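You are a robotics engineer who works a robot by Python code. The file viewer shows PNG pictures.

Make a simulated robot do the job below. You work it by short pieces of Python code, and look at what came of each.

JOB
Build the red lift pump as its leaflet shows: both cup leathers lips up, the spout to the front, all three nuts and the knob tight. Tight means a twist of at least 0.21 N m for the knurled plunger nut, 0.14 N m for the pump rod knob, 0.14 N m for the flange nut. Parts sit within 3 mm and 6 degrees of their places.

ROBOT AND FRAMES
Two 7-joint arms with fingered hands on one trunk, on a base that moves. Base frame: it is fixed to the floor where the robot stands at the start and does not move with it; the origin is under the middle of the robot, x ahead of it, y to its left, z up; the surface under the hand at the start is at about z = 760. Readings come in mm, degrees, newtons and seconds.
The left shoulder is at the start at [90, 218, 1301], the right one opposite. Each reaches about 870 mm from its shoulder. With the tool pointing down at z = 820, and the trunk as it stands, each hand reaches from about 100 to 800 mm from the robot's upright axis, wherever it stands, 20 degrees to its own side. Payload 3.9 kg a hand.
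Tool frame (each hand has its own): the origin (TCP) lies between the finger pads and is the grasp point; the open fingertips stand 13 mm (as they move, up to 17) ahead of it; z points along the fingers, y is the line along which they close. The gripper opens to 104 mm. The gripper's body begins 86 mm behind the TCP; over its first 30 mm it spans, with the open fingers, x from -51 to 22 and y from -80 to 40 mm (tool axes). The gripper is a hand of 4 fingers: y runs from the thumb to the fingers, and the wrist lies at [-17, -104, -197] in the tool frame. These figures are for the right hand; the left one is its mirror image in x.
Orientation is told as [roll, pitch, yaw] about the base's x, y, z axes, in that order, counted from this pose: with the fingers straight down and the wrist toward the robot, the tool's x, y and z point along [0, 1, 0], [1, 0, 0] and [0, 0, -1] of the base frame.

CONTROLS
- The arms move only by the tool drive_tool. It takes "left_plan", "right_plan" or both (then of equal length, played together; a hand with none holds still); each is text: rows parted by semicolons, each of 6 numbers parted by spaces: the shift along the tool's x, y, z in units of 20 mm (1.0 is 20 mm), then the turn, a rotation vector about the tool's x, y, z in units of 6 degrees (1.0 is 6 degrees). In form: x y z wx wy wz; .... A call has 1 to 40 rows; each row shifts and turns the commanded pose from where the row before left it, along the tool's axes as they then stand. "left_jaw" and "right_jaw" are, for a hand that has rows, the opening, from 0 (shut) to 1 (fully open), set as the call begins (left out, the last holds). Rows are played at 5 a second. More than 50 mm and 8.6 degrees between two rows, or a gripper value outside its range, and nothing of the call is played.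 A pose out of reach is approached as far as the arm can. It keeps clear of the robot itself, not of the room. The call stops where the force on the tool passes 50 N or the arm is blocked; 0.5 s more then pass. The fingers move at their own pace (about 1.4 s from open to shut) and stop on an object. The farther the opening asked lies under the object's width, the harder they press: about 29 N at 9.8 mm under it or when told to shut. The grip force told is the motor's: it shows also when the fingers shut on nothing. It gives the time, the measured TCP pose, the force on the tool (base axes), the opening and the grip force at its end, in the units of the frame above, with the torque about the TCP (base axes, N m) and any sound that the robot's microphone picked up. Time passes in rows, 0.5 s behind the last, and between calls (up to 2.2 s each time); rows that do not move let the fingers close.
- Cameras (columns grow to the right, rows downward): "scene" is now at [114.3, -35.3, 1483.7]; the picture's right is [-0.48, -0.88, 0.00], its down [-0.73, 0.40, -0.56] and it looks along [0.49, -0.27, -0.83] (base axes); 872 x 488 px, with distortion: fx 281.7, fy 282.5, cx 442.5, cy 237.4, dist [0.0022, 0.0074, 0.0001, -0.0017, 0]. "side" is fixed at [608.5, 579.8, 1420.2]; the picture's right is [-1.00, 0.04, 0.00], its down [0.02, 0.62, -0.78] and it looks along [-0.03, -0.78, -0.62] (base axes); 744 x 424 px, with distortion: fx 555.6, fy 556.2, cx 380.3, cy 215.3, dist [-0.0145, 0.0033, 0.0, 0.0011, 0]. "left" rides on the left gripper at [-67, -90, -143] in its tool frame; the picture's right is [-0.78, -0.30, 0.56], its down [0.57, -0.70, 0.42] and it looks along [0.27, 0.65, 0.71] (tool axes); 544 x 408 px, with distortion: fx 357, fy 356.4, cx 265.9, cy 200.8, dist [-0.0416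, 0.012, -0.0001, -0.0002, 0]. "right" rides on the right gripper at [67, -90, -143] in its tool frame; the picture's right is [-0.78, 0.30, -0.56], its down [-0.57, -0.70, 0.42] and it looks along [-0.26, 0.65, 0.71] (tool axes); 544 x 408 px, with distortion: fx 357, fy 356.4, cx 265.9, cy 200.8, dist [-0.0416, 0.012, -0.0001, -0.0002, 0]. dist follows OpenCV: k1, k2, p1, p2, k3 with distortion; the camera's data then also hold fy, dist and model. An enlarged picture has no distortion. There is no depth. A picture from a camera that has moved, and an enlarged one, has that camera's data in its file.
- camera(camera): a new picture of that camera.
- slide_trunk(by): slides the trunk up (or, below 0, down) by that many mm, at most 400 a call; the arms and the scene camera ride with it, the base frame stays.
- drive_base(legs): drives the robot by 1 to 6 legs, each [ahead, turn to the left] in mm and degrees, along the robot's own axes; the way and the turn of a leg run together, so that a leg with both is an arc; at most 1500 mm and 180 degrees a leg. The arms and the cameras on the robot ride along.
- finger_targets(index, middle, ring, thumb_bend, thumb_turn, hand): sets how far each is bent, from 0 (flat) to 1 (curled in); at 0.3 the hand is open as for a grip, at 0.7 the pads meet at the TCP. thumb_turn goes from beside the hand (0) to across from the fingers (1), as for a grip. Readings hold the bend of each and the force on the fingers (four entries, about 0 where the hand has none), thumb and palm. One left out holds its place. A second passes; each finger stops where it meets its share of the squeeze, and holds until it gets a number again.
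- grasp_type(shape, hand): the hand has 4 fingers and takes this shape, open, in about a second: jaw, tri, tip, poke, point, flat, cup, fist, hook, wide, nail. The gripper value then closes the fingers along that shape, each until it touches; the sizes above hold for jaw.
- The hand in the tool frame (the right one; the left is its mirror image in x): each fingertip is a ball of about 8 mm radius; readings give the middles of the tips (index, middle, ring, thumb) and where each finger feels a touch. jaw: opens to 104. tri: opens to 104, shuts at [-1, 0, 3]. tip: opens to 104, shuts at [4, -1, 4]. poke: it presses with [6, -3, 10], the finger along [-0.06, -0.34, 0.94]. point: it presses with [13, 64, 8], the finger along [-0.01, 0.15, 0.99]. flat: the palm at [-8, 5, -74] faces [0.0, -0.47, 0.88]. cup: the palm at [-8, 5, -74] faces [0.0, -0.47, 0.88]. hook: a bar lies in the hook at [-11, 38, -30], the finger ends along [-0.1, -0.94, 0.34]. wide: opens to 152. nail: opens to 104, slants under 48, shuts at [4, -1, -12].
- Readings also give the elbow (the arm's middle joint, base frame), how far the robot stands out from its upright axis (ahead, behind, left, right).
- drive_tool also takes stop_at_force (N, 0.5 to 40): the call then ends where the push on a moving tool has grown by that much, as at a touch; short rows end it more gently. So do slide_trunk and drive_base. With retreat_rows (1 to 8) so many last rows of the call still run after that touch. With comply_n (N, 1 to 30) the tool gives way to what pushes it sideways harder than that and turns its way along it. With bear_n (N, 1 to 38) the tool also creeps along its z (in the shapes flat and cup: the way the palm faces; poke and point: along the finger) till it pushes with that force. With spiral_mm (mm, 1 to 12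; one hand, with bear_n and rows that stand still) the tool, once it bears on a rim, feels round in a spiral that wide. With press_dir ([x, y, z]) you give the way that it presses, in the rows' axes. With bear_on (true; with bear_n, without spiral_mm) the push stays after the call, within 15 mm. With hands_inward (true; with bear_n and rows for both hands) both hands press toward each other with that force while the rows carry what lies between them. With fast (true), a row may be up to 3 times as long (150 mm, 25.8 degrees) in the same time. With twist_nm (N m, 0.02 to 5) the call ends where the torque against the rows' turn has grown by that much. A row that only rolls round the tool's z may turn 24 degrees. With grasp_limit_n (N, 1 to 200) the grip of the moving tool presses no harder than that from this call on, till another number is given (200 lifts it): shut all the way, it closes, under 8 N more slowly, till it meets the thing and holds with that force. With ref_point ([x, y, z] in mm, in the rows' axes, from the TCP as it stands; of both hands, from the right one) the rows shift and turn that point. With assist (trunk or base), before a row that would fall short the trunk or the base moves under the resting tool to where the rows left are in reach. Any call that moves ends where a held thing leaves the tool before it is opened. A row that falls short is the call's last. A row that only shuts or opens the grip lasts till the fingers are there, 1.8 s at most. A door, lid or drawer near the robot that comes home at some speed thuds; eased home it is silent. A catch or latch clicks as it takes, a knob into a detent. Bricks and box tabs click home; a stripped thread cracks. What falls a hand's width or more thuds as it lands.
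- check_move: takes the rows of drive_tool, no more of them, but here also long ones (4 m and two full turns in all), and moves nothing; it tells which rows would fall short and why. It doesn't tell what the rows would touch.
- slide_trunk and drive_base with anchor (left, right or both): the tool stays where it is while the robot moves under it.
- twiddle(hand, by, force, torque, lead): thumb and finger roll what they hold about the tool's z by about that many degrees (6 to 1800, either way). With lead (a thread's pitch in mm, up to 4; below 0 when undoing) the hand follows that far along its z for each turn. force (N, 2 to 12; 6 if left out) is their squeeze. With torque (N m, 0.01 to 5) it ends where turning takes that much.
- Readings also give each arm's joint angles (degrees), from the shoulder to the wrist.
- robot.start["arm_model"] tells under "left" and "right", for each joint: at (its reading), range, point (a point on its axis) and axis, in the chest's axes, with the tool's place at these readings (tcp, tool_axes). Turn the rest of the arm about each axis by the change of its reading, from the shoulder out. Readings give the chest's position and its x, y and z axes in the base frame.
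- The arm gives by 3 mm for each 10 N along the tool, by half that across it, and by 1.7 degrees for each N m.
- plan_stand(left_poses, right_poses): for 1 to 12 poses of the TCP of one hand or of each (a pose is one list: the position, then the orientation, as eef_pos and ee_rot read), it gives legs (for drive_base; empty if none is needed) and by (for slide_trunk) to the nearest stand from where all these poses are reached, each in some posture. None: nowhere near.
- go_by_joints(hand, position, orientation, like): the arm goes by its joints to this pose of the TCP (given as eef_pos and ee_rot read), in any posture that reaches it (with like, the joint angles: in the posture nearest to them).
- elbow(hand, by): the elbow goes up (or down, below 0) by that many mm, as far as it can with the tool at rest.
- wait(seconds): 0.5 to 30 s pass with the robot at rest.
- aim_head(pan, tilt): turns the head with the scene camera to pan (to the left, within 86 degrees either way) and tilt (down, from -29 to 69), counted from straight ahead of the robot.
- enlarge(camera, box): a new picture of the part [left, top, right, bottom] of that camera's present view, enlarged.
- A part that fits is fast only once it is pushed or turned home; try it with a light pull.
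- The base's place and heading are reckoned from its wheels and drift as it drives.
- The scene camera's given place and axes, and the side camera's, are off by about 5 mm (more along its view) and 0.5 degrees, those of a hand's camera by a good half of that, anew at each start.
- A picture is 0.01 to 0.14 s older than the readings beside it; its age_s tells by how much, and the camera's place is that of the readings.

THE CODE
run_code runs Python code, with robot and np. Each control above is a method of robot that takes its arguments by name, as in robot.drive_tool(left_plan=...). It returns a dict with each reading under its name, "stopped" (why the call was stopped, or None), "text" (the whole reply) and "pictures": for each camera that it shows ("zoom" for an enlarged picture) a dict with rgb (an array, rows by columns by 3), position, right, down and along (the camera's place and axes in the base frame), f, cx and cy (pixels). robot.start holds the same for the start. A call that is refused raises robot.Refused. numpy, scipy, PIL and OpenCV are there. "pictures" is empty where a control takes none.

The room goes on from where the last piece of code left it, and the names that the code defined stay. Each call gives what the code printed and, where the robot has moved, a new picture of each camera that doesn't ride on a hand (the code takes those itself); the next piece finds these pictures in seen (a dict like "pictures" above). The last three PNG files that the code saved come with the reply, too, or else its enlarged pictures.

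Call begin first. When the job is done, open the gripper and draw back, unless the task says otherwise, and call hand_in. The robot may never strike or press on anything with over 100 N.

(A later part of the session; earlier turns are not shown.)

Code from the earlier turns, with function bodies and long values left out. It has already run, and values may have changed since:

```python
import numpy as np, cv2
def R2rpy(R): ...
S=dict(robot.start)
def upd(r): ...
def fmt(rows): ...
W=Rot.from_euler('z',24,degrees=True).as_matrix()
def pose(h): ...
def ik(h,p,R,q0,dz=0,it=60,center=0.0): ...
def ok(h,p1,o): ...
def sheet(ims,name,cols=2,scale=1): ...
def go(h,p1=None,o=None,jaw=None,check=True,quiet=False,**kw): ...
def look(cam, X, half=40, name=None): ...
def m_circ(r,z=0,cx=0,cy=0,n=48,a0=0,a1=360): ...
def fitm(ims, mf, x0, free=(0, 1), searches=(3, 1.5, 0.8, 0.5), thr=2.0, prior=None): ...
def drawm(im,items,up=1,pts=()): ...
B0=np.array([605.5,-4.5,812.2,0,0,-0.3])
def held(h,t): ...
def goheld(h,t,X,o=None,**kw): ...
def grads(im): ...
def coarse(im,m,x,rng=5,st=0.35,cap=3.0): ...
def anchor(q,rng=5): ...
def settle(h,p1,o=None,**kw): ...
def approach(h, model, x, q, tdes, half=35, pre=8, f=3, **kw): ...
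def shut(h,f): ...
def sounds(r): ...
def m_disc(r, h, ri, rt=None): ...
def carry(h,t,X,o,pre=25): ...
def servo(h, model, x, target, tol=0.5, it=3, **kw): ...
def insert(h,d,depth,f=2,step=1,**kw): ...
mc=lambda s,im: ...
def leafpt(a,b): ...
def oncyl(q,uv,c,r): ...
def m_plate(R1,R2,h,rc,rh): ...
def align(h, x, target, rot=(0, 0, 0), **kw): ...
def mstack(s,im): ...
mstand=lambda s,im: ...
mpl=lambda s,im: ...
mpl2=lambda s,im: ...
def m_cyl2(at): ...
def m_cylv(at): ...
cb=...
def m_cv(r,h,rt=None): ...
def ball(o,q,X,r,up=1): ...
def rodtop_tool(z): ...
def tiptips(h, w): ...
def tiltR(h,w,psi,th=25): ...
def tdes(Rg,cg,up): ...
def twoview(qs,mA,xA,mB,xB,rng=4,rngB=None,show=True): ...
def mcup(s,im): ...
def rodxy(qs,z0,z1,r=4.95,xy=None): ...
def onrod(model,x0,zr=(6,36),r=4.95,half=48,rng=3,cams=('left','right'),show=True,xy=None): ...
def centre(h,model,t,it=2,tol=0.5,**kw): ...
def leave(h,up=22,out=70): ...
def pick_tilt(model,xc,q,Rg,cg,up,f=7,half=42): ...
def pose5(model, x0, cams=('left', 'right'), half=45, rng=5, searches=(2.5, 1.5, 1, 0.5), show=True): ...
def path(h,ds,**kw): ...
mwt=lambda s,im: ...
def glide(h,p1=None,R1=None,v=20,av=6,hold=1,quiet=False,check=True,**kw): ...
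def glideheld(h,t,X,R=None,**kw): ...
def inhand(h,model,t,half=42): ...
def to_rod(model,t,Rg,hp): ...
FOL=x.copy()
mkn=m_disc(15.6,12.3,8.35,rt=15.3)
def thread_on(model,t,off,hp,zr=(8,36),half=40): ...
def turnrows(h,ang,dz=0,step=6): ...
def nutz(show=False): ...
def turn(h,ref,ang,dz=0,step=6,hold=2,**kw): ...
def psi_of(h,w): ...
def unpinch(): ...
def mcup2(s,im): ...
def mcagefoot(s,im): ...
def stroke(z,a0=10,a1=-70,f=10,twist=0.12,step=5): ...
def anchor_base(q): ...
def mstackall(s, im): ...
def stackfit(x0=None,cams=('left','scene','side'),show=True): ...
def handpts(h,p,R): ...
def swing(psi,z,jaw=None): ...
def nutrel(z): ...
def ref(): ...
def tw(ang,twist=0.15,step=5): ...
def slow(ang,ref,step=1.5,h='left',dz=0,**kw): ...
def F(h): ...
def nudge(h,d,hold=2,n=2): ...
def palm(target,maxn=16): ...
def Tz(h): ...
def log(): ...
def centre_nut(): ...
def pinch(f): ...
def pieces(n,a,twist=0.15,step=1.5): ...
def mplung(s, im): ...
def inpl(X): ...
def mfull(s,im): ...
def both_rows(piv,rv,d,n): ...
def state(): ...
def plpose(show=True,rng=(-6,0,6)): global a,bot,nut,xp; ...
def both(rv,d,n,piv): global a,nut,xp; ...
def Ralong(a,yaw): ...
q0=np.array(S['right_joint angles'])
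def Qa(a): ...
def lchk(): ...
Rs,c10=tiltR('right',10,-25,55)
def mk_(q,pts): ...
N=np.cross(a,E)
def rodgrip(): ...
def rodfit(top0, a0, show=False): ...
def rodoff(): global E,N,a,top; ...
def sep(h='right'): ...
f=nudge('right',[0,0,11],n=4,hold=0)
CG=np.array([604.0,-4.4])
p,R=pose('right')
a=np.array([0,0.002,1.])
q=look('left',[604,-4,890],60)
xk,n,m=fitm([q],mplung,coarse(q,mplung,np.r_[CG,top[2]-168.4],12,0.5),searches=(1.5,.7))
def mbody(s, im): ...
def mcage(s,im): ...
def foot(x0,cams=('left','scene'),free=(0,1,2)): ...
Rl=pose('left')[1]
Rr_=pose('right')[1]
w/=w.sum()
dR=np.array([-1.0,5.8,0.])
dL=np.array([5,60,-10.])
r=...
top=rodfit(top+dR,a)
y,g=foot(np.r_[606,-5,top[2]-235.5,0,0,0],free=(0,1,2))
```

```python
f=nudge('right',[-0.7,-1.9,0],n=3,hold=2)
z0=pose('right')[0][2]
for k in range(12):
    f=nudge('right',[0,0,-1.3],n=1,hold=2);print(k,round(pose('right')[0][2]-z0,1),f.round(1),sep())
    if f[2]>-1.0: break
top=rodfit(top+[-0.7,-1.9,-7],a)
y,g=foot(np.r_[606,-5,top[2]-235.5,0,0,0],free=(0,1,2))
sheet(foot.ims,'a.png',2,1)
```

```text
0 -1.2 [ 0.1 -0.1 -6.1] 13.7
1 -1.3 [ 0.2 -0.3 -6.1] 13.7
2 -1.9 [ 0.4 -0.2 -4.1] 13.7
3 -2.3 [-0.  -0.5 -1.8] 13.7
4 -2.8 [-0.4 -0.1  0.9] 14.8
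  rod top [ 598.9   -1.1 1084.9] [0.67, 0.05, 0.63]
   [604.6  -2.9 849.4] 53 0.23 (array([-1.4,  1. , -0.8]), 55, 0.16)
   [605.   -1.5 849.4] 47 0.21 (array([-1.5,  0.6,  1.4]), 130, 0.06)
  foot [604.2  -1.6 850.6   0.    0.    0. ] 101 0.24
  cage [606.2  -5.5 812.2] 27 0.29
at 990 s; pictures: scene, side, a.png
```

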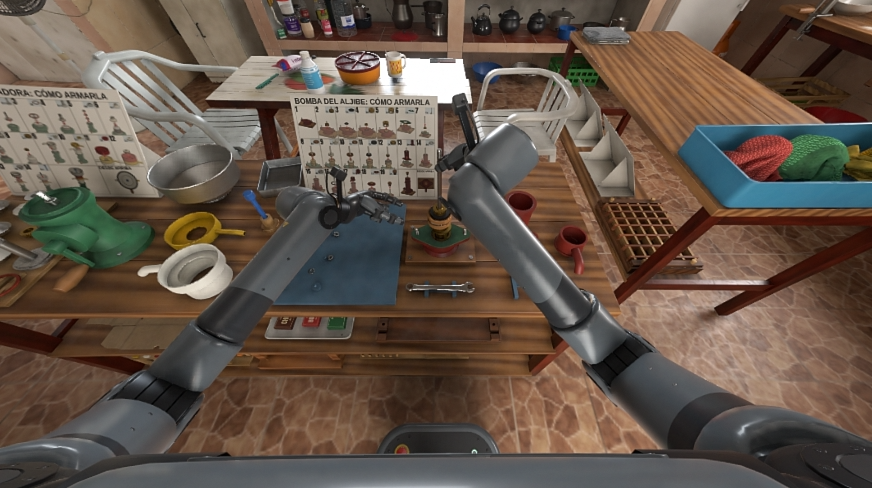

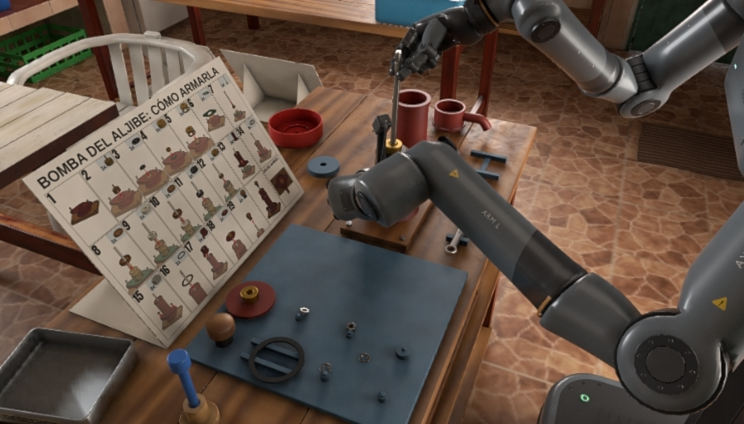

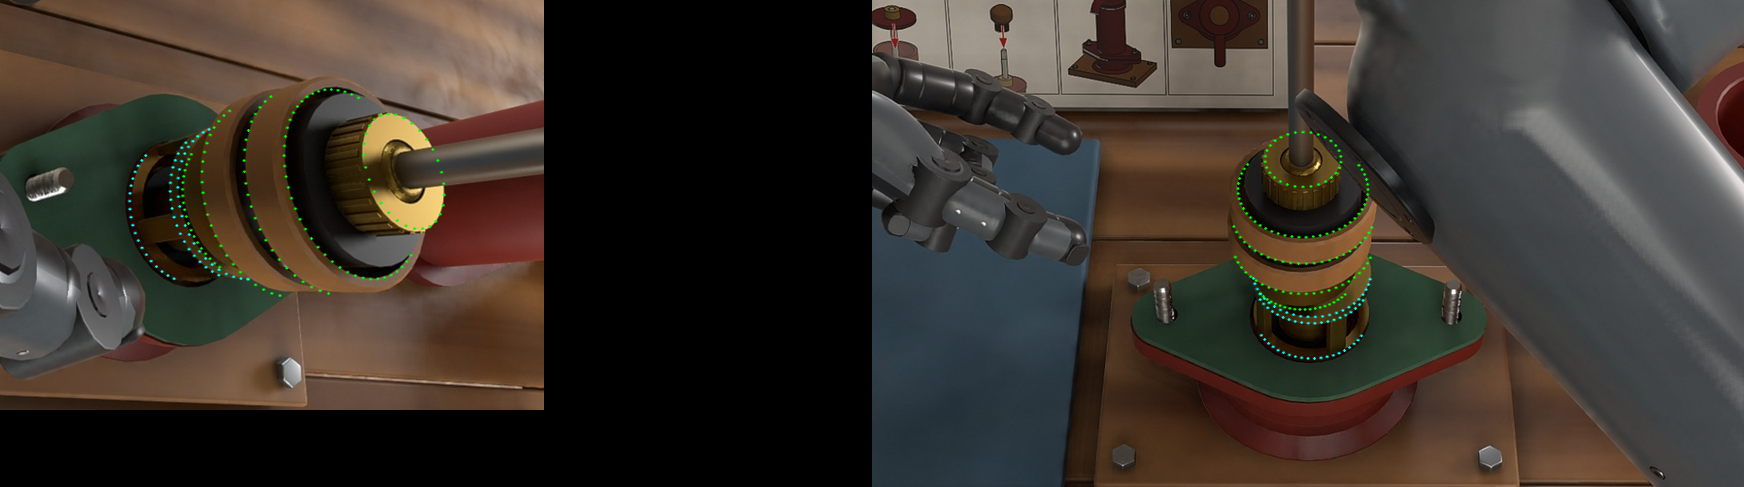

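```python
f=nudge('right',[0,0,6],n=3,hold=1);print(f)
tg=np.array([605.8,-5.3])
f=nudge('right',np.r_[tg-y[:2],0],n=4,hold=3)
for it in range(3):
    y,g=foot(np.r_[tg,852.5,0,0,0],free=(0,1,2));d=tg-y[:2];print(d,sep())
    if np.linalg.norm(d)<0.9: break
    nudge('right',np.r_[d*0.8,0],n=3,hold=3)
z0=pose('right')[0][2]
for k in range(14):
    f=nudge('right',[0,0,-1.3],n=1,hold=2);print(k,round(pose('right')[0][2]-z0,1),f.round(1),sep())
    if f[2]>-1.0: break
top=rodfit(held('right',c10)+[0,0,39],a)
y,g=foot(np.r_[606,-5,top[2]-235.5,0,0,0],free=(0,1,2))
sheet(foot.ims,'a.png',2,1)
```

```text
[-0.18 -1.07 -5.8 ]
   [607.7  -7.9 852.5] 47 0.24 (array([-1.7, -0.8,  1.1]), 47, 0.13)
   [606.3  -6.8 852.5] 58 0.18 (array([-1.5,  0.7,  1.3]), 133, 0.07)
  foot [607.6  -7.2 852.9   0.    0.    0. ] 74 0.28
  cage [605.8  -5.5 812.2] 29 0.19
[-1.85  1.87] 13.8
   [606.3  -5.8 852.5] 52 0.25 (array([-2.7,  1. ,  0.8]), 72, 0.06)
   [606.2  -6.9 852.5] 51 0.2 (array([-1.3,  0.6,  1.2]), 133, 0.06)
  foot [606.7  -6.9 851.6   0.    0.    0. ] 110 0.2
  cage [606.1  -5.4 812.2] 26 0.26
[-0.95  1.55] 13.8
   [605.5  -5.  852.5] 54 0.24 (array([-2.8,  1.3,  0.9]), 69, 0.08)
   [606.7  -5.  852.5] 35 0.3 (array([-1.4,  0.6,  1.2]), 132, 0.06)
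  foot [605.8  -5.7 851.9   0.    0.    0. ] 110 0.21
  cage [606.   -5.4 812.2] 25 0.24
[0.01 0.41] 13.8
0 0.8 [-0.2  0.1 -5.9] 13.8
1 -0.9 [-0.3  0.4 -6. ] 13.8
2 -1.7 [-0.1  0.2 -6. ] 13.8
3 -4.4 [ 0.4 -0.1 -5.8] 13.8
4 -4.1 [-0.2 -0.4 -4.1] 13.8
5 -4.4 [ 0.6  0.1 -1.9] 13.8
6 -5.2 [ 1.  -0.2  1.4] 13.8
  rod top [ 598.8   -1.  1081.3] [1.14, 0.45, 0.76]
   [603.6  -4.4 845.8] 61 0.2 (array([-3.1,  1.3,  0.5]), 70, 0.06)
   [604.1  -4.3 845.8] 63 0.16 (array([-1.1,  0.5,  0.9]), 124, 0.07)
  foot [603.7  -4.2 846.1   0.    0.    0. ] 125 0.19
  cage [605.5  -5.3 812.2] 24 0.25
at 1001 s; pictures: scene, side, a.png
```

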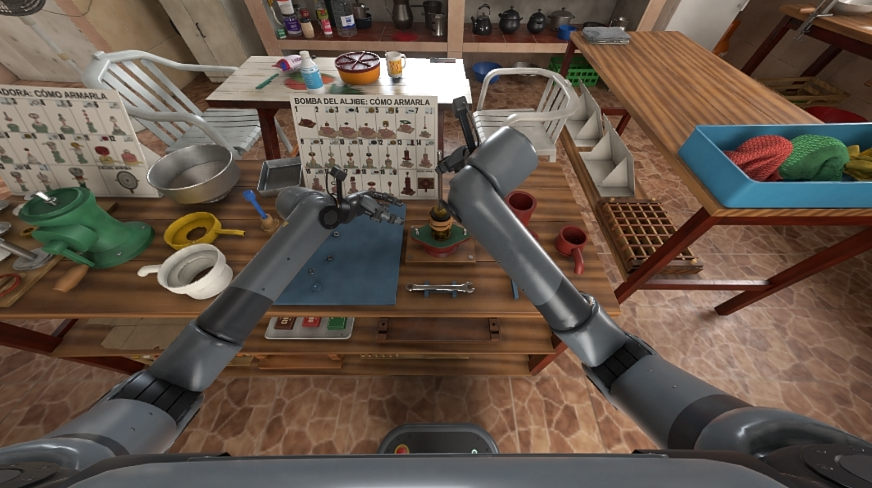

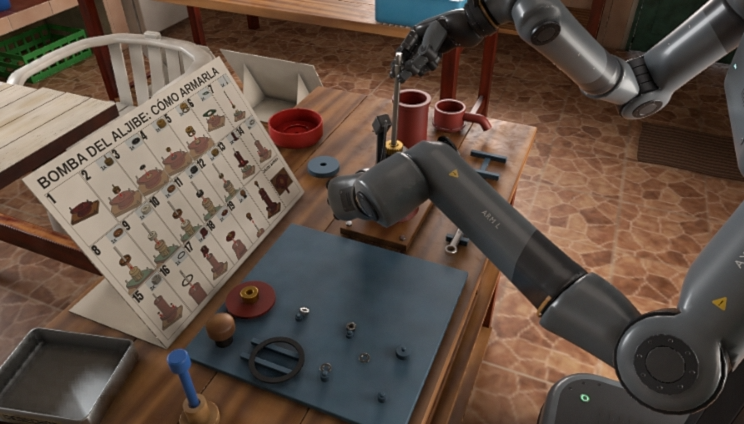

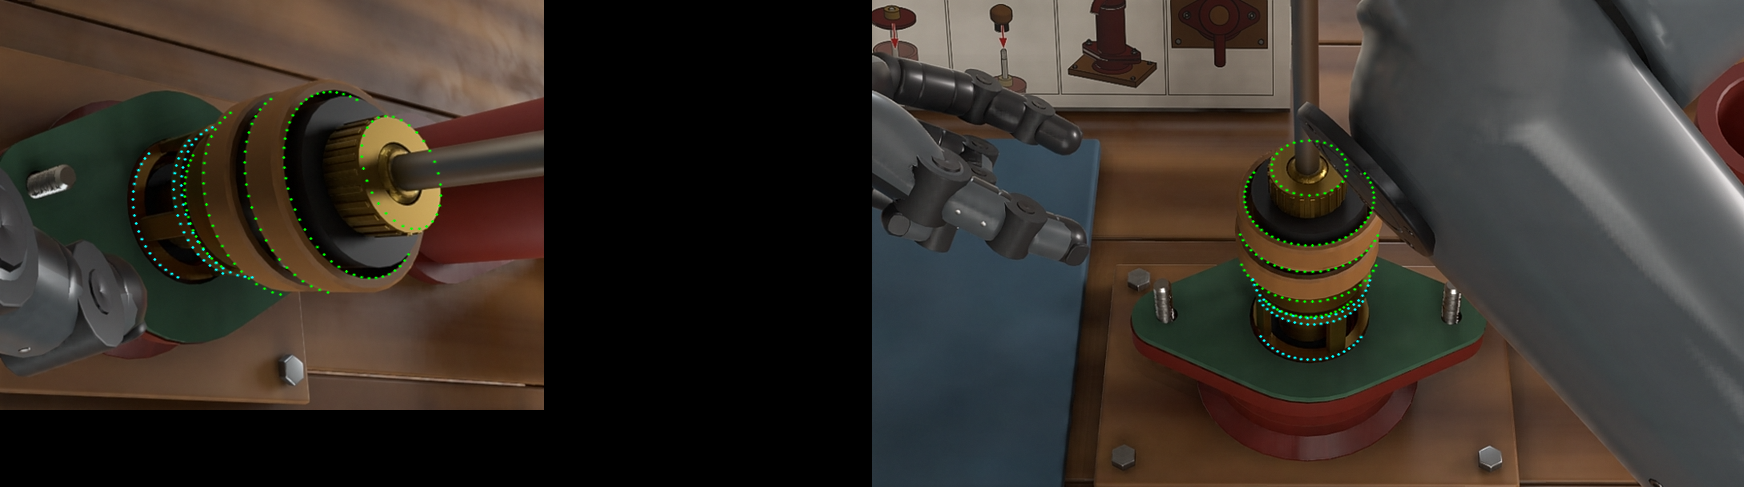

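```python
f=nudge('right',[5.5,-3.6,-0.4],n=5,hold=2);print(f)
r=upd(robot.drive_tool(right_plan=fmt([np.zeros(6)]*3),right_jaw=0.3));print(sep())
top=rodfit(np.array([604.5,-4.6,1081]),a)
p,R=pose('right');glide('right',p-N*45+[0,0,5],R,v=8,check=False)
p,R=pose('right');glide('right',p+[0,-90,0],R,v=15,check=False)
x=stackfit(cams=('left','scene'),show=False);y,g=foot(np.r_[605,-5,845.5,0,0,0])
sheet(foot.ims+[look('left',[605,-5,903],22)['rgb'],look('scene',[605,-5,903],22)['rgb']],'a.png',2,1)
```

```text
[0.15 0.   1.69]
47.8
  rod top [ 606.7   -5.8 1080.2] [0.68, 0.29, 0.81]
right p [ 584.2  -50.  1047. ] rpy [ 51.4  15.3 -39.7] F [-0.6 -0.5  0.2] T [0.02 0.01 0.  ] w 32.5 gf 0.0 ff [0.0, 0.0, 0.0, 0.0, 0.0, 0.1] stop: None
right p [ 584.1 -139.4 1047.4] rpy [ 51.5  15.5 -39.6] F [-1.1 -0.6 -0.2] T [ 0.02 -0.    0.  ] w 32.5 gf 0.1 ff [0.0, 0.0, 0.0, 0.0, 0.0, 0.0] stop: None
  stack foot [-0.65  0.26  0.68] tilt [0.44 0.34] (122, 0.22) [55, 59]
   [605.1  -5.3 845.5] 82 0.12 (array([-3. ,  1.2,  0.5]), 67, 0.1)
   [607.2  -5.6 845.5] 76 0.1 (array([ 3.1,  0.5, -1.9]), 57, 0.1)
  foot [604.9  -4.5 846.4   0.    0.    0. ] 115 0.2
  cage [607.1  -5.6 812.2] 28 0.2
at 1010 s; pictures: scene, side, a.png
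```

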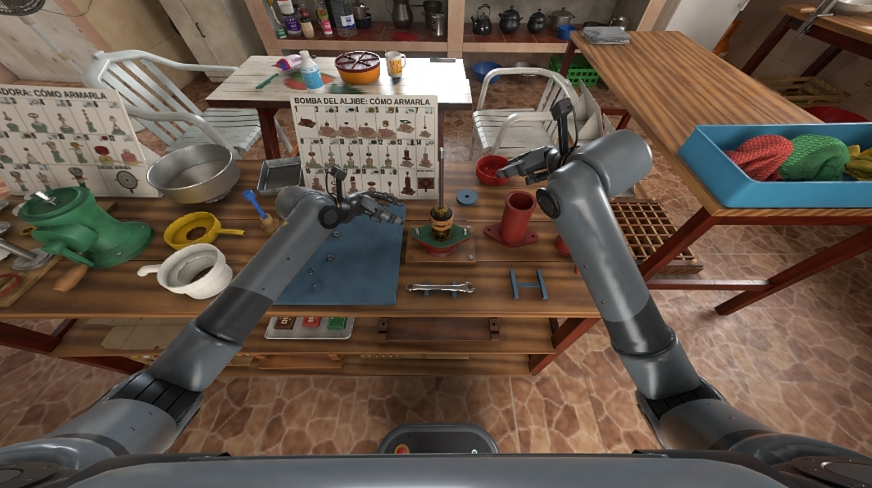

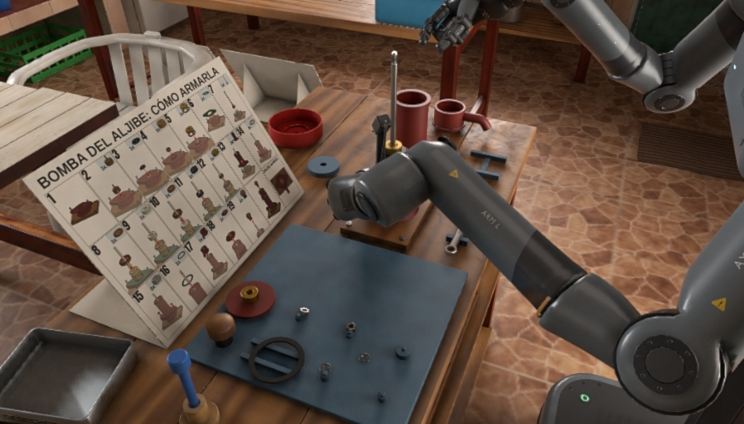

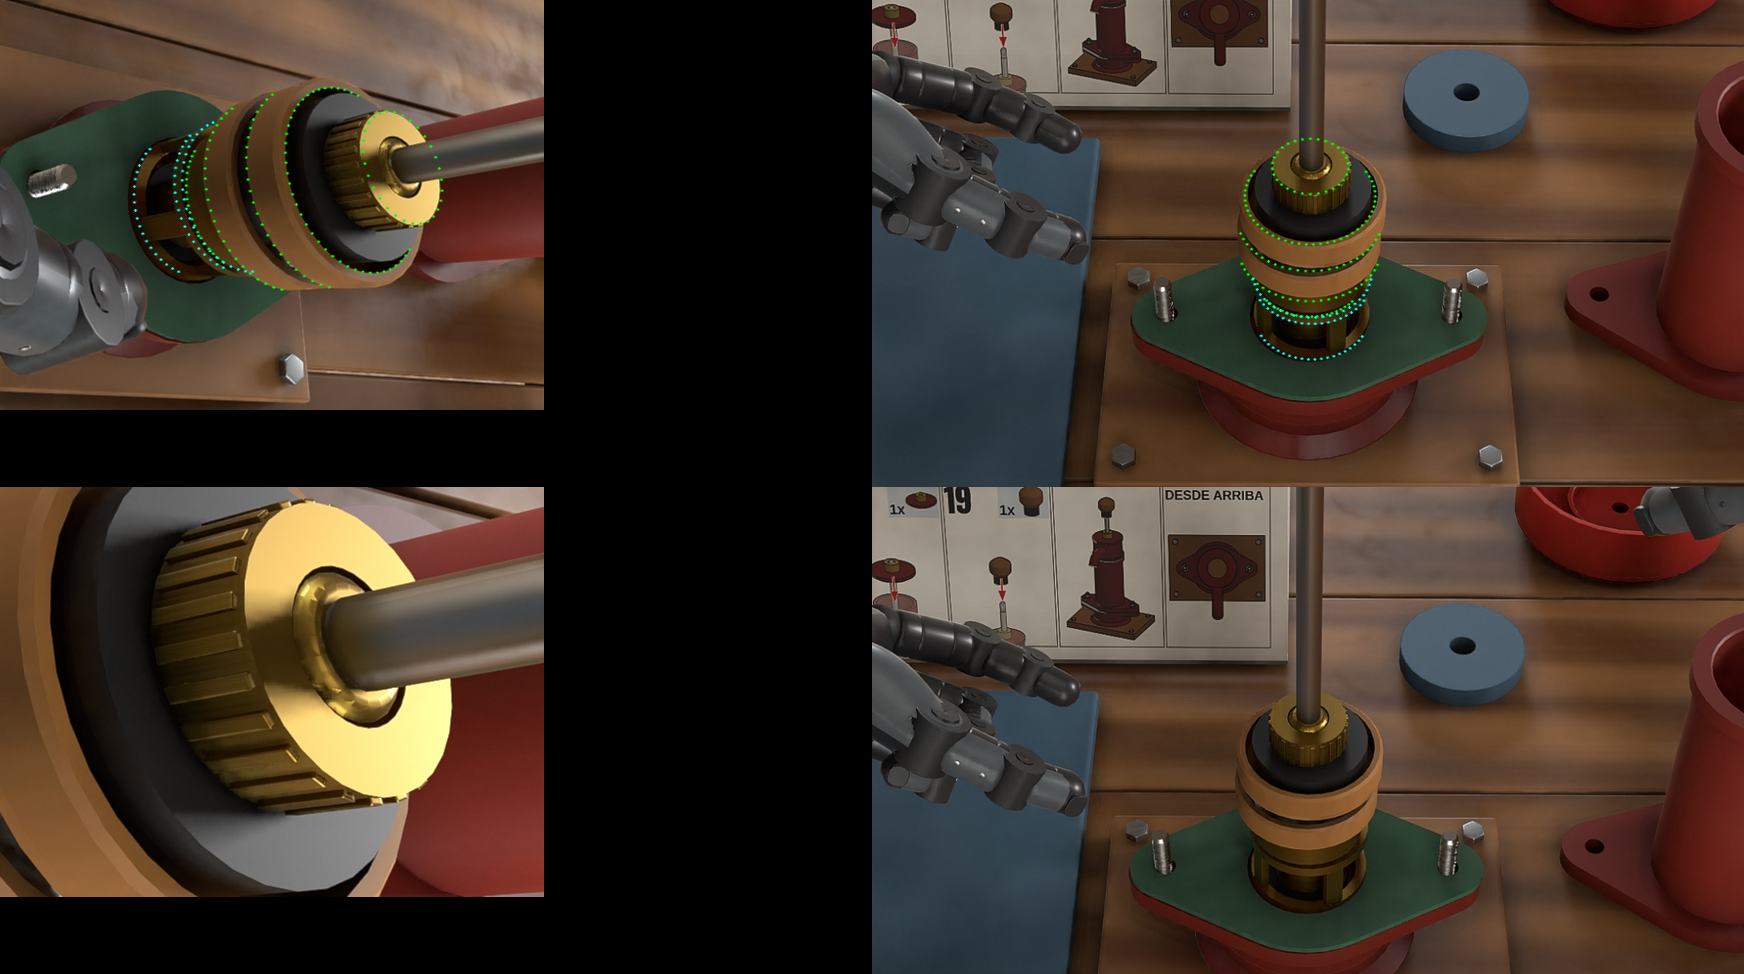

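```python
HN='right';THN=58
Rn,cn=tiltR(HN,31,0,THN);AX=np.array([605.5,-5.5])
go('right',jaw=0.42,check=False,quiet=True,hold=0)
glideheld('right',cn,np.r_[AX,912]-Rn[:,2]*85,Rn,v=12,av=3);print(S['right_joint angles'],S['right_elbow'])
for psi in (10,0,-20,-35):
    Rg,_=tiltR(HN,31,psi,THN);q,e,m,pts_=ik('right',np.r_[AX,907]-Rg@cn,Rg,np.array(S['right_joint angles']),0,center=0.3);print(psi,q.round(0),round(e,1),pts_[3].round(0))
def nutoff():
    q=look(HN,np.r_[AX,912],32);mkn.at=np.r_[AX,909]
    dz=(pose(HN)[0]-q['tcp'])/2;q['position']=q['position']+dz;q['tcp']=q['tcp']+dz
    x,n,m=fitm([q],mkn,coarse(q,mkn,np.r_[AX,FOL[2]+13.1],4,0.25),searches=(1,.5));q['x']=x
    return x[:2]-(q['tcp']+q['R']@cn)[:2],n,q
glideheld('right',cn,np.r_[AX,914]-Rn[:,2]*30,Rn,v=8)
r=goheld('right',cn,np.r_[AX,913],Rn,stop_at_force=1.5,step=3)
d,n,q=nutoff();print(d,n,q['x'],S['right_joint angles'])
sheet([drawm(q,[(mkn,q['x'])]),look('left',np.r_[AX,890],50)['rgb']],'a.png',2,1)
```

```text
right p [603.4 -83.4 955.6] rpy [56.5  9.4 -7.3] F [ 0.3 -0.6  0.7] T [-0.   -0.02 -0.01] w 39.3 gf 0.1 ff [0.0, 0.0, 0.0, 0.0, 0.0, 0.0] stop: None
[14.3, 29.0, -17.3, 111.5, 48.1, -56.5, 62.0] [15.7, -391.7, 970.0]
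10 [ 26.  35. -36. 100.  59. -41.  59.] 0.0 [ 221. -363. 1004.]
0 [ 19.  30. -34. 104.  38. -43.  74.] 0.0 [ 192. -343.  976.]
-20 [  9.  14. -32. 106.   2. -49.  94.] 0.0 [ 143. -276.  936.]
-35 [  5.   5. -34. 104. -21. -54. 110.] 0.0 [ 123. -231.  926.]
right p [604.6 -35.8 929.7] rpy [56.8  9.5 -7.3] F [0.2 0.4 0.8] T [0.01 0.   0.01] w 39.3 gf 0.0 ff [0.0, 0.0, 0.0, 0.0, 0.1, 0.0] stop: None
right p [604.7 -10.6 912. ] rpy [57.   9.5 -7.4] F [-0.  -0.2  0. ] T [-0.06 -0.03 -0.01] w 39.3 gf 0.1 ff [0.0, 0.0, 0.0, 0.1, 0.0, 0.0] stop: None
[ 0.94 -0.41] 64 [606.32  -5.63 912.54   0.     0.     0.  ] [15.4, 20.1, -25.7, 104.4, 36.9, -50.5, 64.8]
at 1024 s; pictures: scene, side, a.png
```

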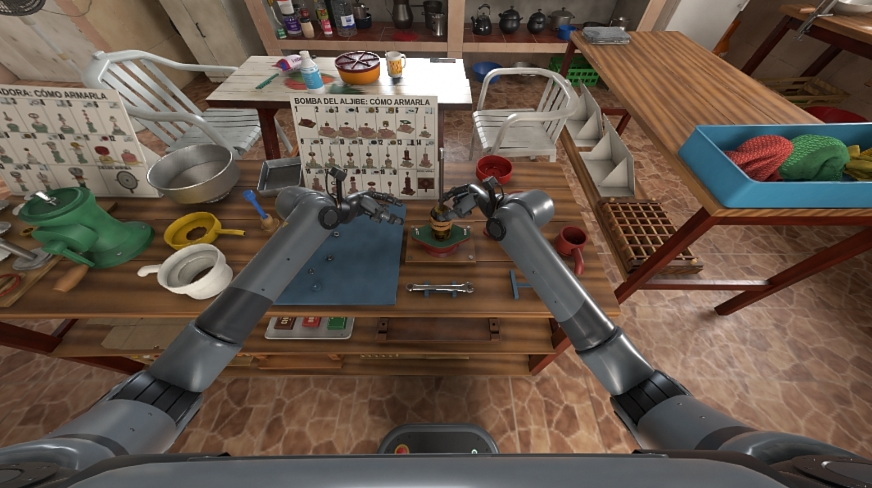

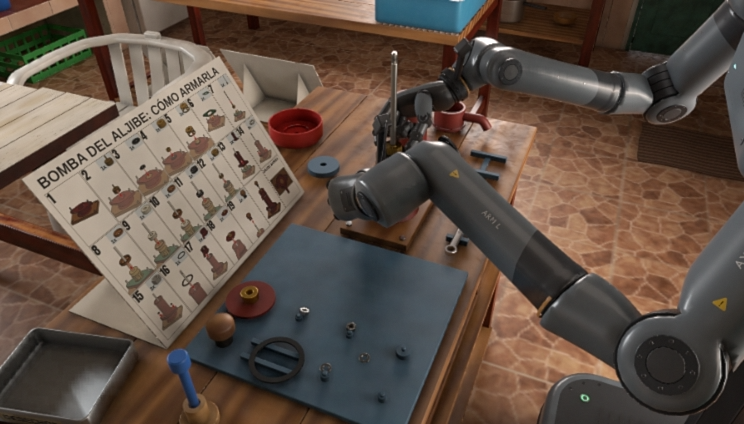

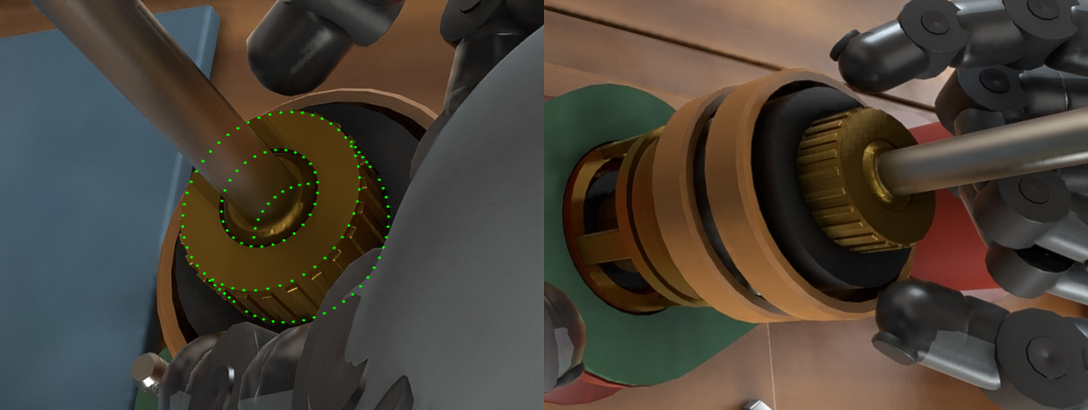

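```python
def nlog():
    h=HN;ft=np.array(S[h+'_fingertips']);c=ft[[0,3]].mean(0);p,R=pose(h)
    f=F(h);T=W@np.array(S[h+'_torque']);tz=T[2]+np.cross((-R@c)/1000,f)[2]
    print('  psi %.0f'%psi_of(h,31),'F',f.round(1),'Tz %.2f'%tz,'sep %.1f'%np.linalg.norm(ft[0]-ft[3]),'h',[round((p+R@ft[k])[2]-FOL[2],1) for k in(0,3)],'ff',np.array(S[h+'_finger forces'])[[0,1,4]],'gf',S[h+'_finger_force'],S['stopped'] or '')
    return f,tz,np.linalg.norm(ft[0]-ft[3])
def ncentre():
    for k in range(3):
        d,n,q=nutoff()
        if np.linalg.norm(d)<0.8: break
        nudge(HN,np.r_[d*0.8,0],hold=1,n=2)
    print('  centred',d.round(1),n)
def npress(fz):
    for k in range(16):
        f=nudge(HN,[0,0,-1.2],hold=2,n=1)
        if f[2]>fz or np.hypot(*f[:2])>3: break
    return nlog()
def nview(): return [look('left',np.r_[AX,906],26)['rgb'],look('left',np.r_[AX,835],40)['rgb'],look('right',np.r_[AX,906],36)['rgb']]
go('right',jaw=0.37,check=False,quiet=True,hold=1,grasp_limit_n=8);ncentre();nlog()
npress(1.5);ims=nview()
npress(7);ims+=nview()
sheet(ims,'a.png',3,1)
```

```text
centred [0.6 0.5] 53
  psi 0 F [-0.3  0.3  0.2] Tz 0.01 sep 55.1 h [np.float64(12.3), np.float64(15.3)] ff [0.1 0.  0. ] gf 0.0 
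  psi 0 F [0.9 0.1 2.5] Tz -0.05 sep 43.3 h [np.float64(4.3), np.float64(6.1)] ff [0.  0.  0.1] gf 2.0 
  psi -0 F [ 0.3 -2.7  8.9] Tz -0.10 sep 53.3 h [np.float64(2.3), np.float64(5.0)] ff [0.1 0.1 0.1] gf 0.5
at 1037 s; pictures: scene, side, a.png
```

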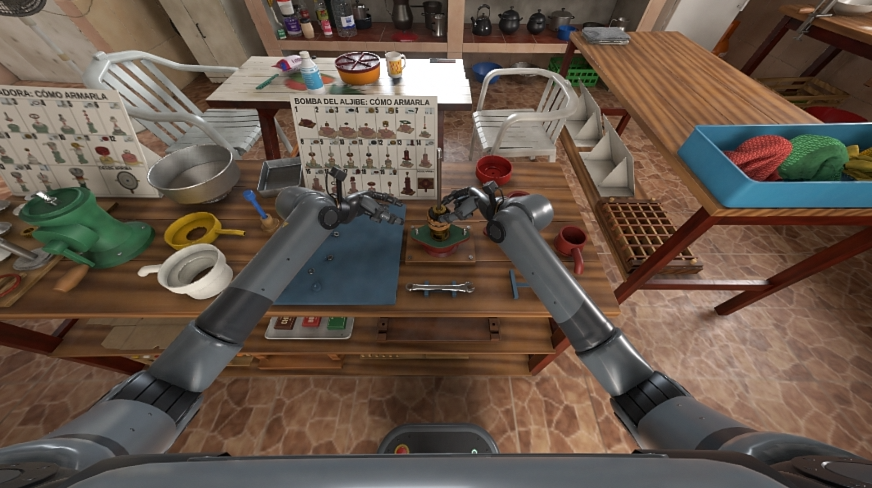

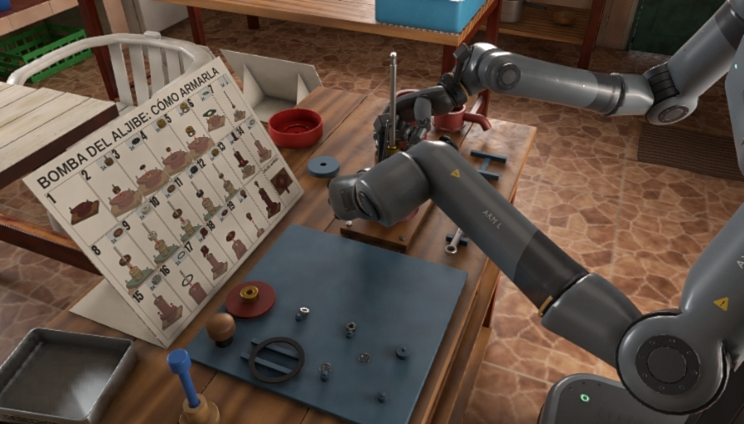

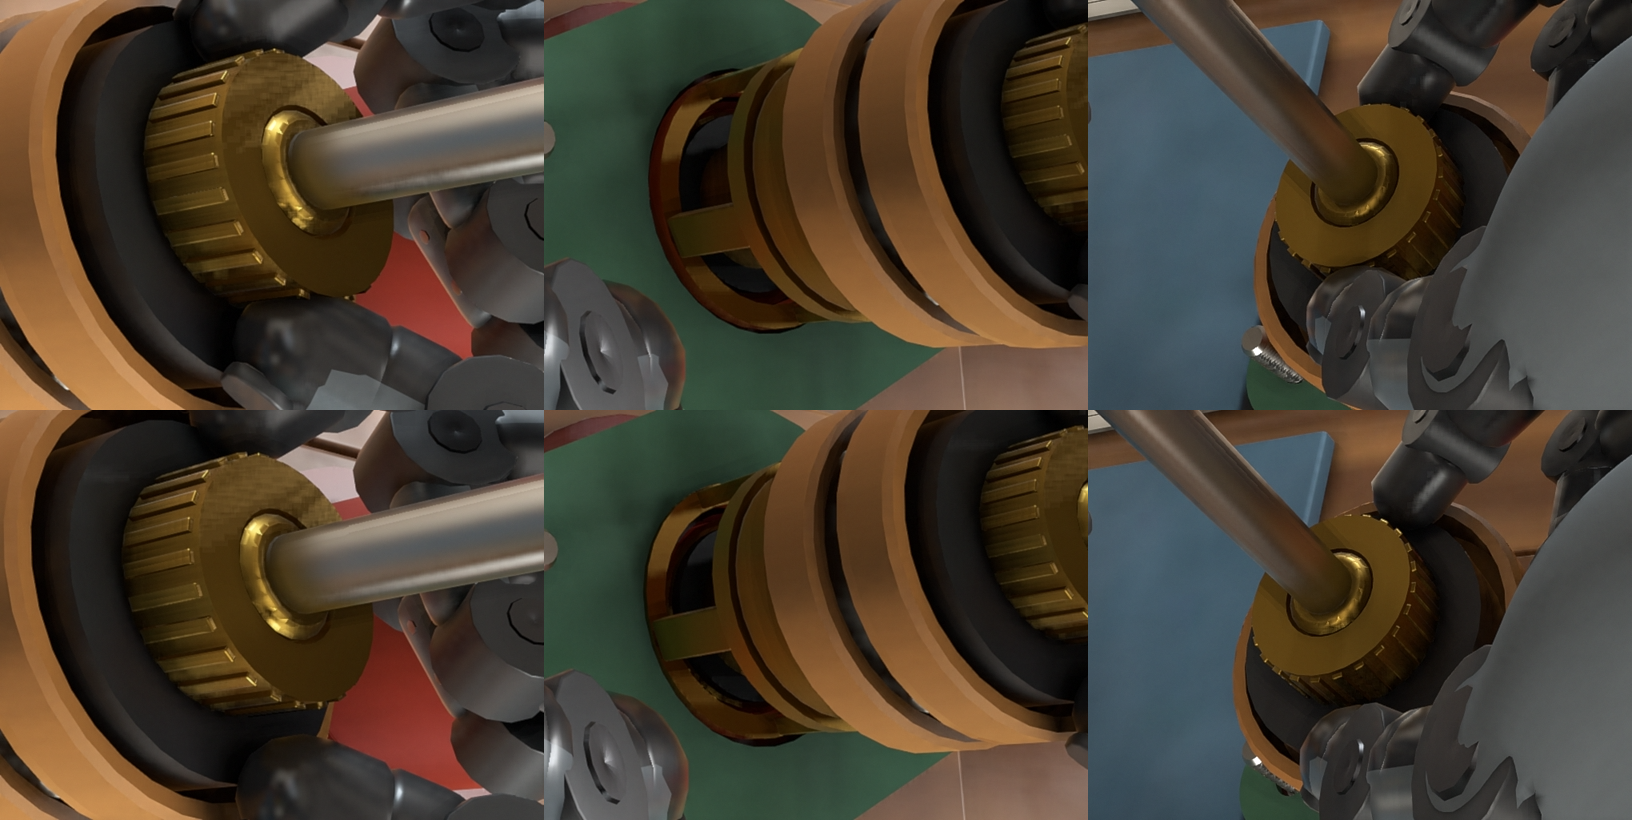

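```python
nudge('right',[0,-2,12],n=5,hold=1);go('right',jaw=0.44,check=False,quiet=True,hold=1);nlog()
y,g=foot(np.r_[605,-3,845.5,0,0,0],free=(0,1))
Rb,cb=tiltR('left',47.6,-30,79);BP=np.r_[y[:2],854.0]
print(R2rpy(Rb),cb)
q0=np.array(S['left_joint angles'])
for back in (70,0):
    q,e,m,pts_=ik('left',BP-Rb[:,2]*back-Rb@cb,Rb,q0,0,center=0.3);print(q.round(0),round(e,1),pts_[3].round(0))
print(pose('left')[0],q0,ok('left',BP-Rb[:,2]*75+[0,0,25]-Rb@cb,Rb))
sheet(foot.ims,'a.png',2,1)
```

```text
Traceback (most recent call last):
  File "code167", line 1, in <module>
    nudge('right',[0,-2,12],n=5,hold=1);go('right',jaw=0.44,check=False,quiet=True,hold=1);nlog()
    ~~~~~^^^^^^^^^^^^^^^^^^^^^^^^^^^^^^
  File "code123", line 4, in nudge
    if r.get('stopped'): raise RuntimeError(r['stopped'])
                         ^^^^^^^^^^^^^^^^^^^^^^^^^^^^^^^^
RuntimeError: stopped in row 6 (right hand): the held thing left the tool; the commanded pose is now the measured one
at 1040 s; pictures: scene, side
```

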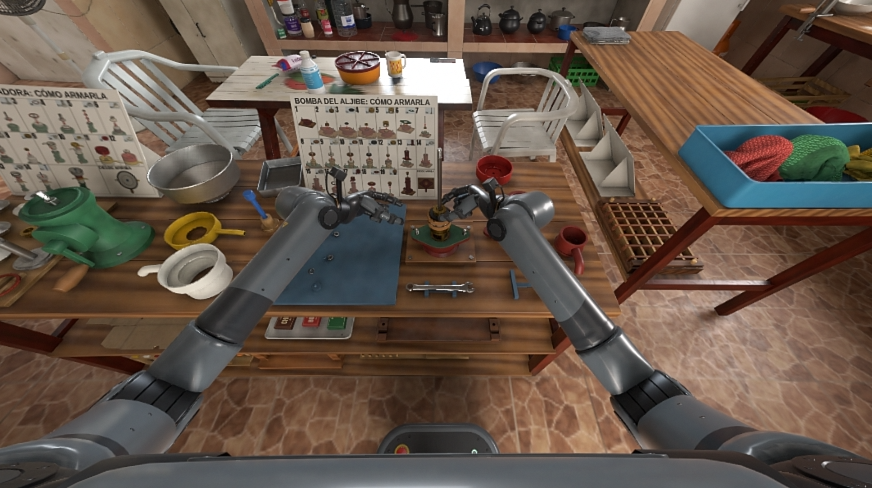

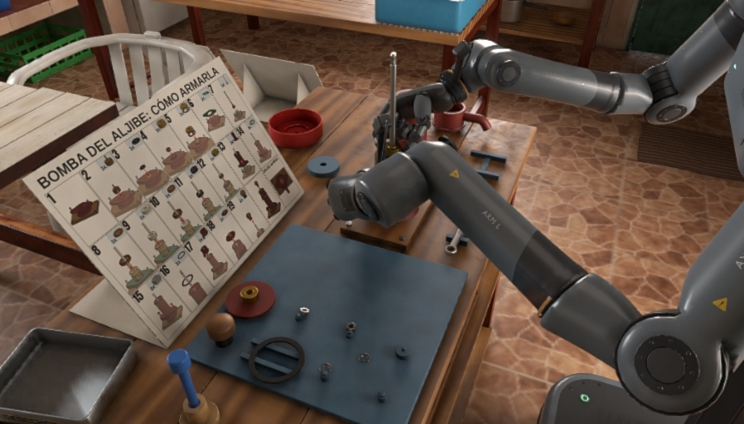

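```python
nlog();go('right',jaw=0.46,check=False,quiet=True,hold=1);nudge('right',[0,-3,8],n=3,hold=1);nlog()
y,g=foot(np.r_[605,-3,845.5,0,0,0],free=(0,1))
Rb,cb=tiltR('left',47.6,-30,79);BP=np.r_[y[:2],854.0]
print(R2rpy(Rb),cb)
q0=np.array(S['left_joint angles'])
for back in (70,0):
    q,e,m,pts_=ik('left',BP-Rb[:,2]*back-Rb@cb,Rb,q0,0,center=0.3);print(q.round(0),round(e,1),pts_[3].round(0))
print(pose('left')[0],q0,ok('left',BP-Rb[:,2]*75+[0,0,25]-Rb@cb,Rb))
sheet(foot.ims,'a.png',2,1)
```

```text
psi 0 F [ 0.6  0.5 -0.1] Tz -0.01 sep 54.4 h [np.float64(6.7), np.float64(9.2)] ff [0.1 0.  0.1] gf 0.1 stopped in row 6 (right hand): the held thing left the tool; the commanded pose is now the measured one
  psi 0 F [ 0.2 -0.9  0.5] Tz 0.04 sep 65.2 h [np.float64(16.3), np.float64(18.1)] ff [0.  0.1 0.1] gf 0.0 
   [606.2  -2.2 845.5] 93 0.08 (array([-2.4,  0.9, -0.7]), 66, 0.08)
   [606.4  -2.3 845.5] 91 0.1 (array([-0.6, -1.3,  1.3]), 127, 0.08)
  foot [606.3  -2.2 845.5   0.    0.    0. ] 181 0.12
  cage [605.   -3.3 812.2] 30 0.2
[-78.62   8.73 -27.46] [-4.68 -0.6   3.6 ]
[ 54.  13.   5.  21.  88. -81. -13.] 1.1 [ 339.  247. 1079.]
[ 37.  12. -10.  51.  95. -71.  -0.] 0.0 [ 279.  255. 1005.]
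[606.47 102.43 896.2 ] [ 15.   33.3 -21.2 103.7  55.  -53.6  70. ] True
at 1042 s; pictures: scene, side, a.png
```

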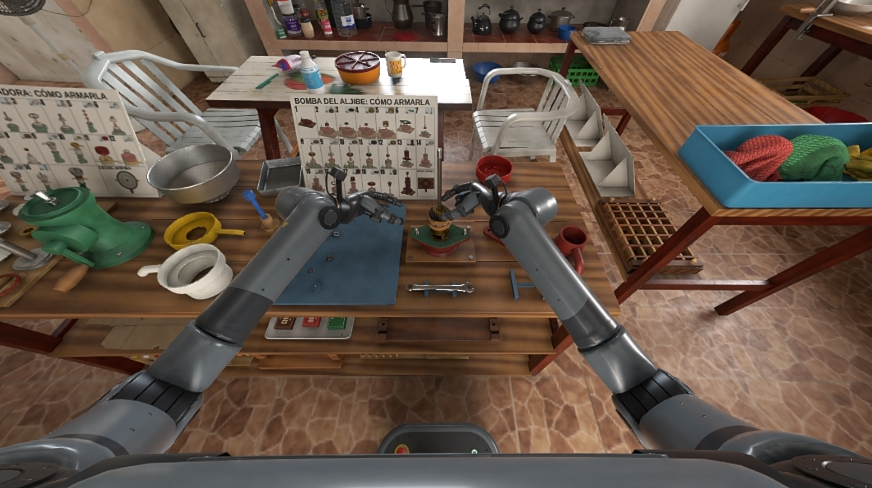

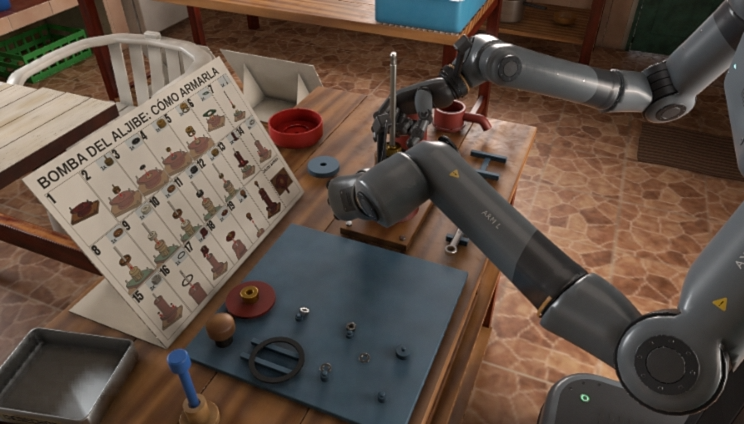

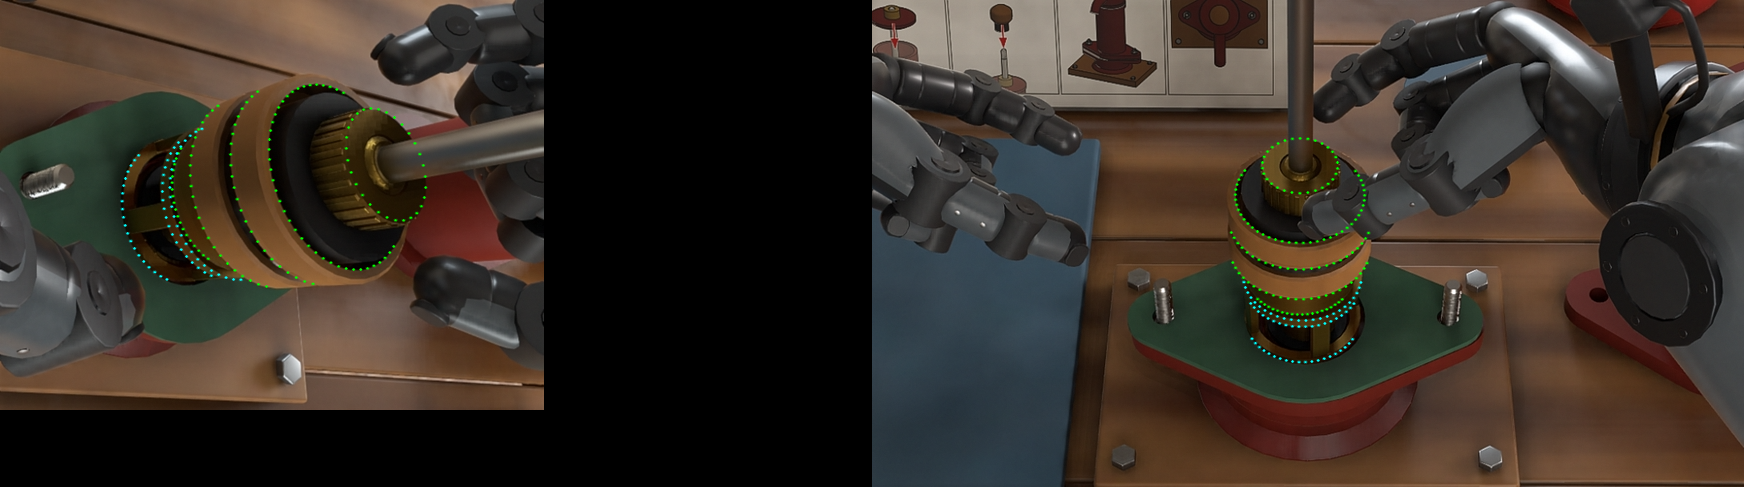

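```python
Rb,cb=tiltR('left',47.6,-26,79);BP=np.r_[607.5,-1.5,854.0]
glideheld('left',cb,BP-Rb[:,2]*60+[0,0,22],Rb,v=8,av=2);print(S['left_joint angles'],S['chest position'],S['left_fingertips'])
r=goheld('left',cb,BP-Rb[:,2]*28+[0,0,1],Rb,stop_at_force=1.5,step=3);print(S['left_joint angles'],held('left',cb)-BP)
def tipdots(q,hs=('left','right')):
    pts=[]
    for h in hs:
        p,R=pose(h);pts+=[p+R@np.array(t) for t in S[h+'_fingertips']]
    return mk_(q,pts)
def bodyoff():
    q=look('left',BP+[0,0,25],48)
    dz=(pose('left')[0]-q['tcp'])/2;q['position']=q['position']+dz;q['tcp']=q['tcp']+dz
    y,n,m=fitm([q],mbody,coarse(q,mbody,np.r_[BP[:2],845.5],6,0.3),searches=(1.2,.6));print('  body',y[:3].round(1),n,m);q['x']=y
    return y[:2]-(q['tcp']+q['R']@cb)[:2],q
d,q=bodyoff();print(d)
sheet([drawm(q,[(mbody,q['x'])]),tipdots(look('scene',BP+[0,20,0],60)),tipdots(look('side',BP+[0,20,0],70)),tipdots(look('right',BP,60))],'a.png',2,1)
```

```text
left p [634.7  54.8 881.9] rpy [-78.6   9.1 -23.3] F [-0.4  0.2  0.2] T [-0.03 -0.   -0.02] w 68.8 gf 0.1 ff [0.1, 0.1, 0.1, 0.1, 0.0, 0.0] stop: None
[37.3, 20.0, -11.9, 54.8, 101.2, -69.6, 4.6] [-0.5, -0.4, 1211.9] [[-10.9, 41.9, 4.2], [11.3, -3.8, -44.8], [30.2, -6.2, -54.9], [-0.3, -44.6, 2.7]]
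left p [620.9  27.8 857.6] rpy [-78.8   8.6 -23.8] F [ 0.1 -0.6  0.4] T [ 0.01 -0.02 -0.01] w 68.8 gf 0.1 ff [0.0, 0.1, 0.0, 0.1, 0.1, 0.0] stop: None
[35.9, 16.7, -12.7, 53.6, 100.4, -67.6, 1.4] [11.55 25.27  7.54]
  body [607.7  -1.8 845.5] 87 0.12
[-11.41 -25.94]
at 1052 s; pictures: scene, side, a.png
```

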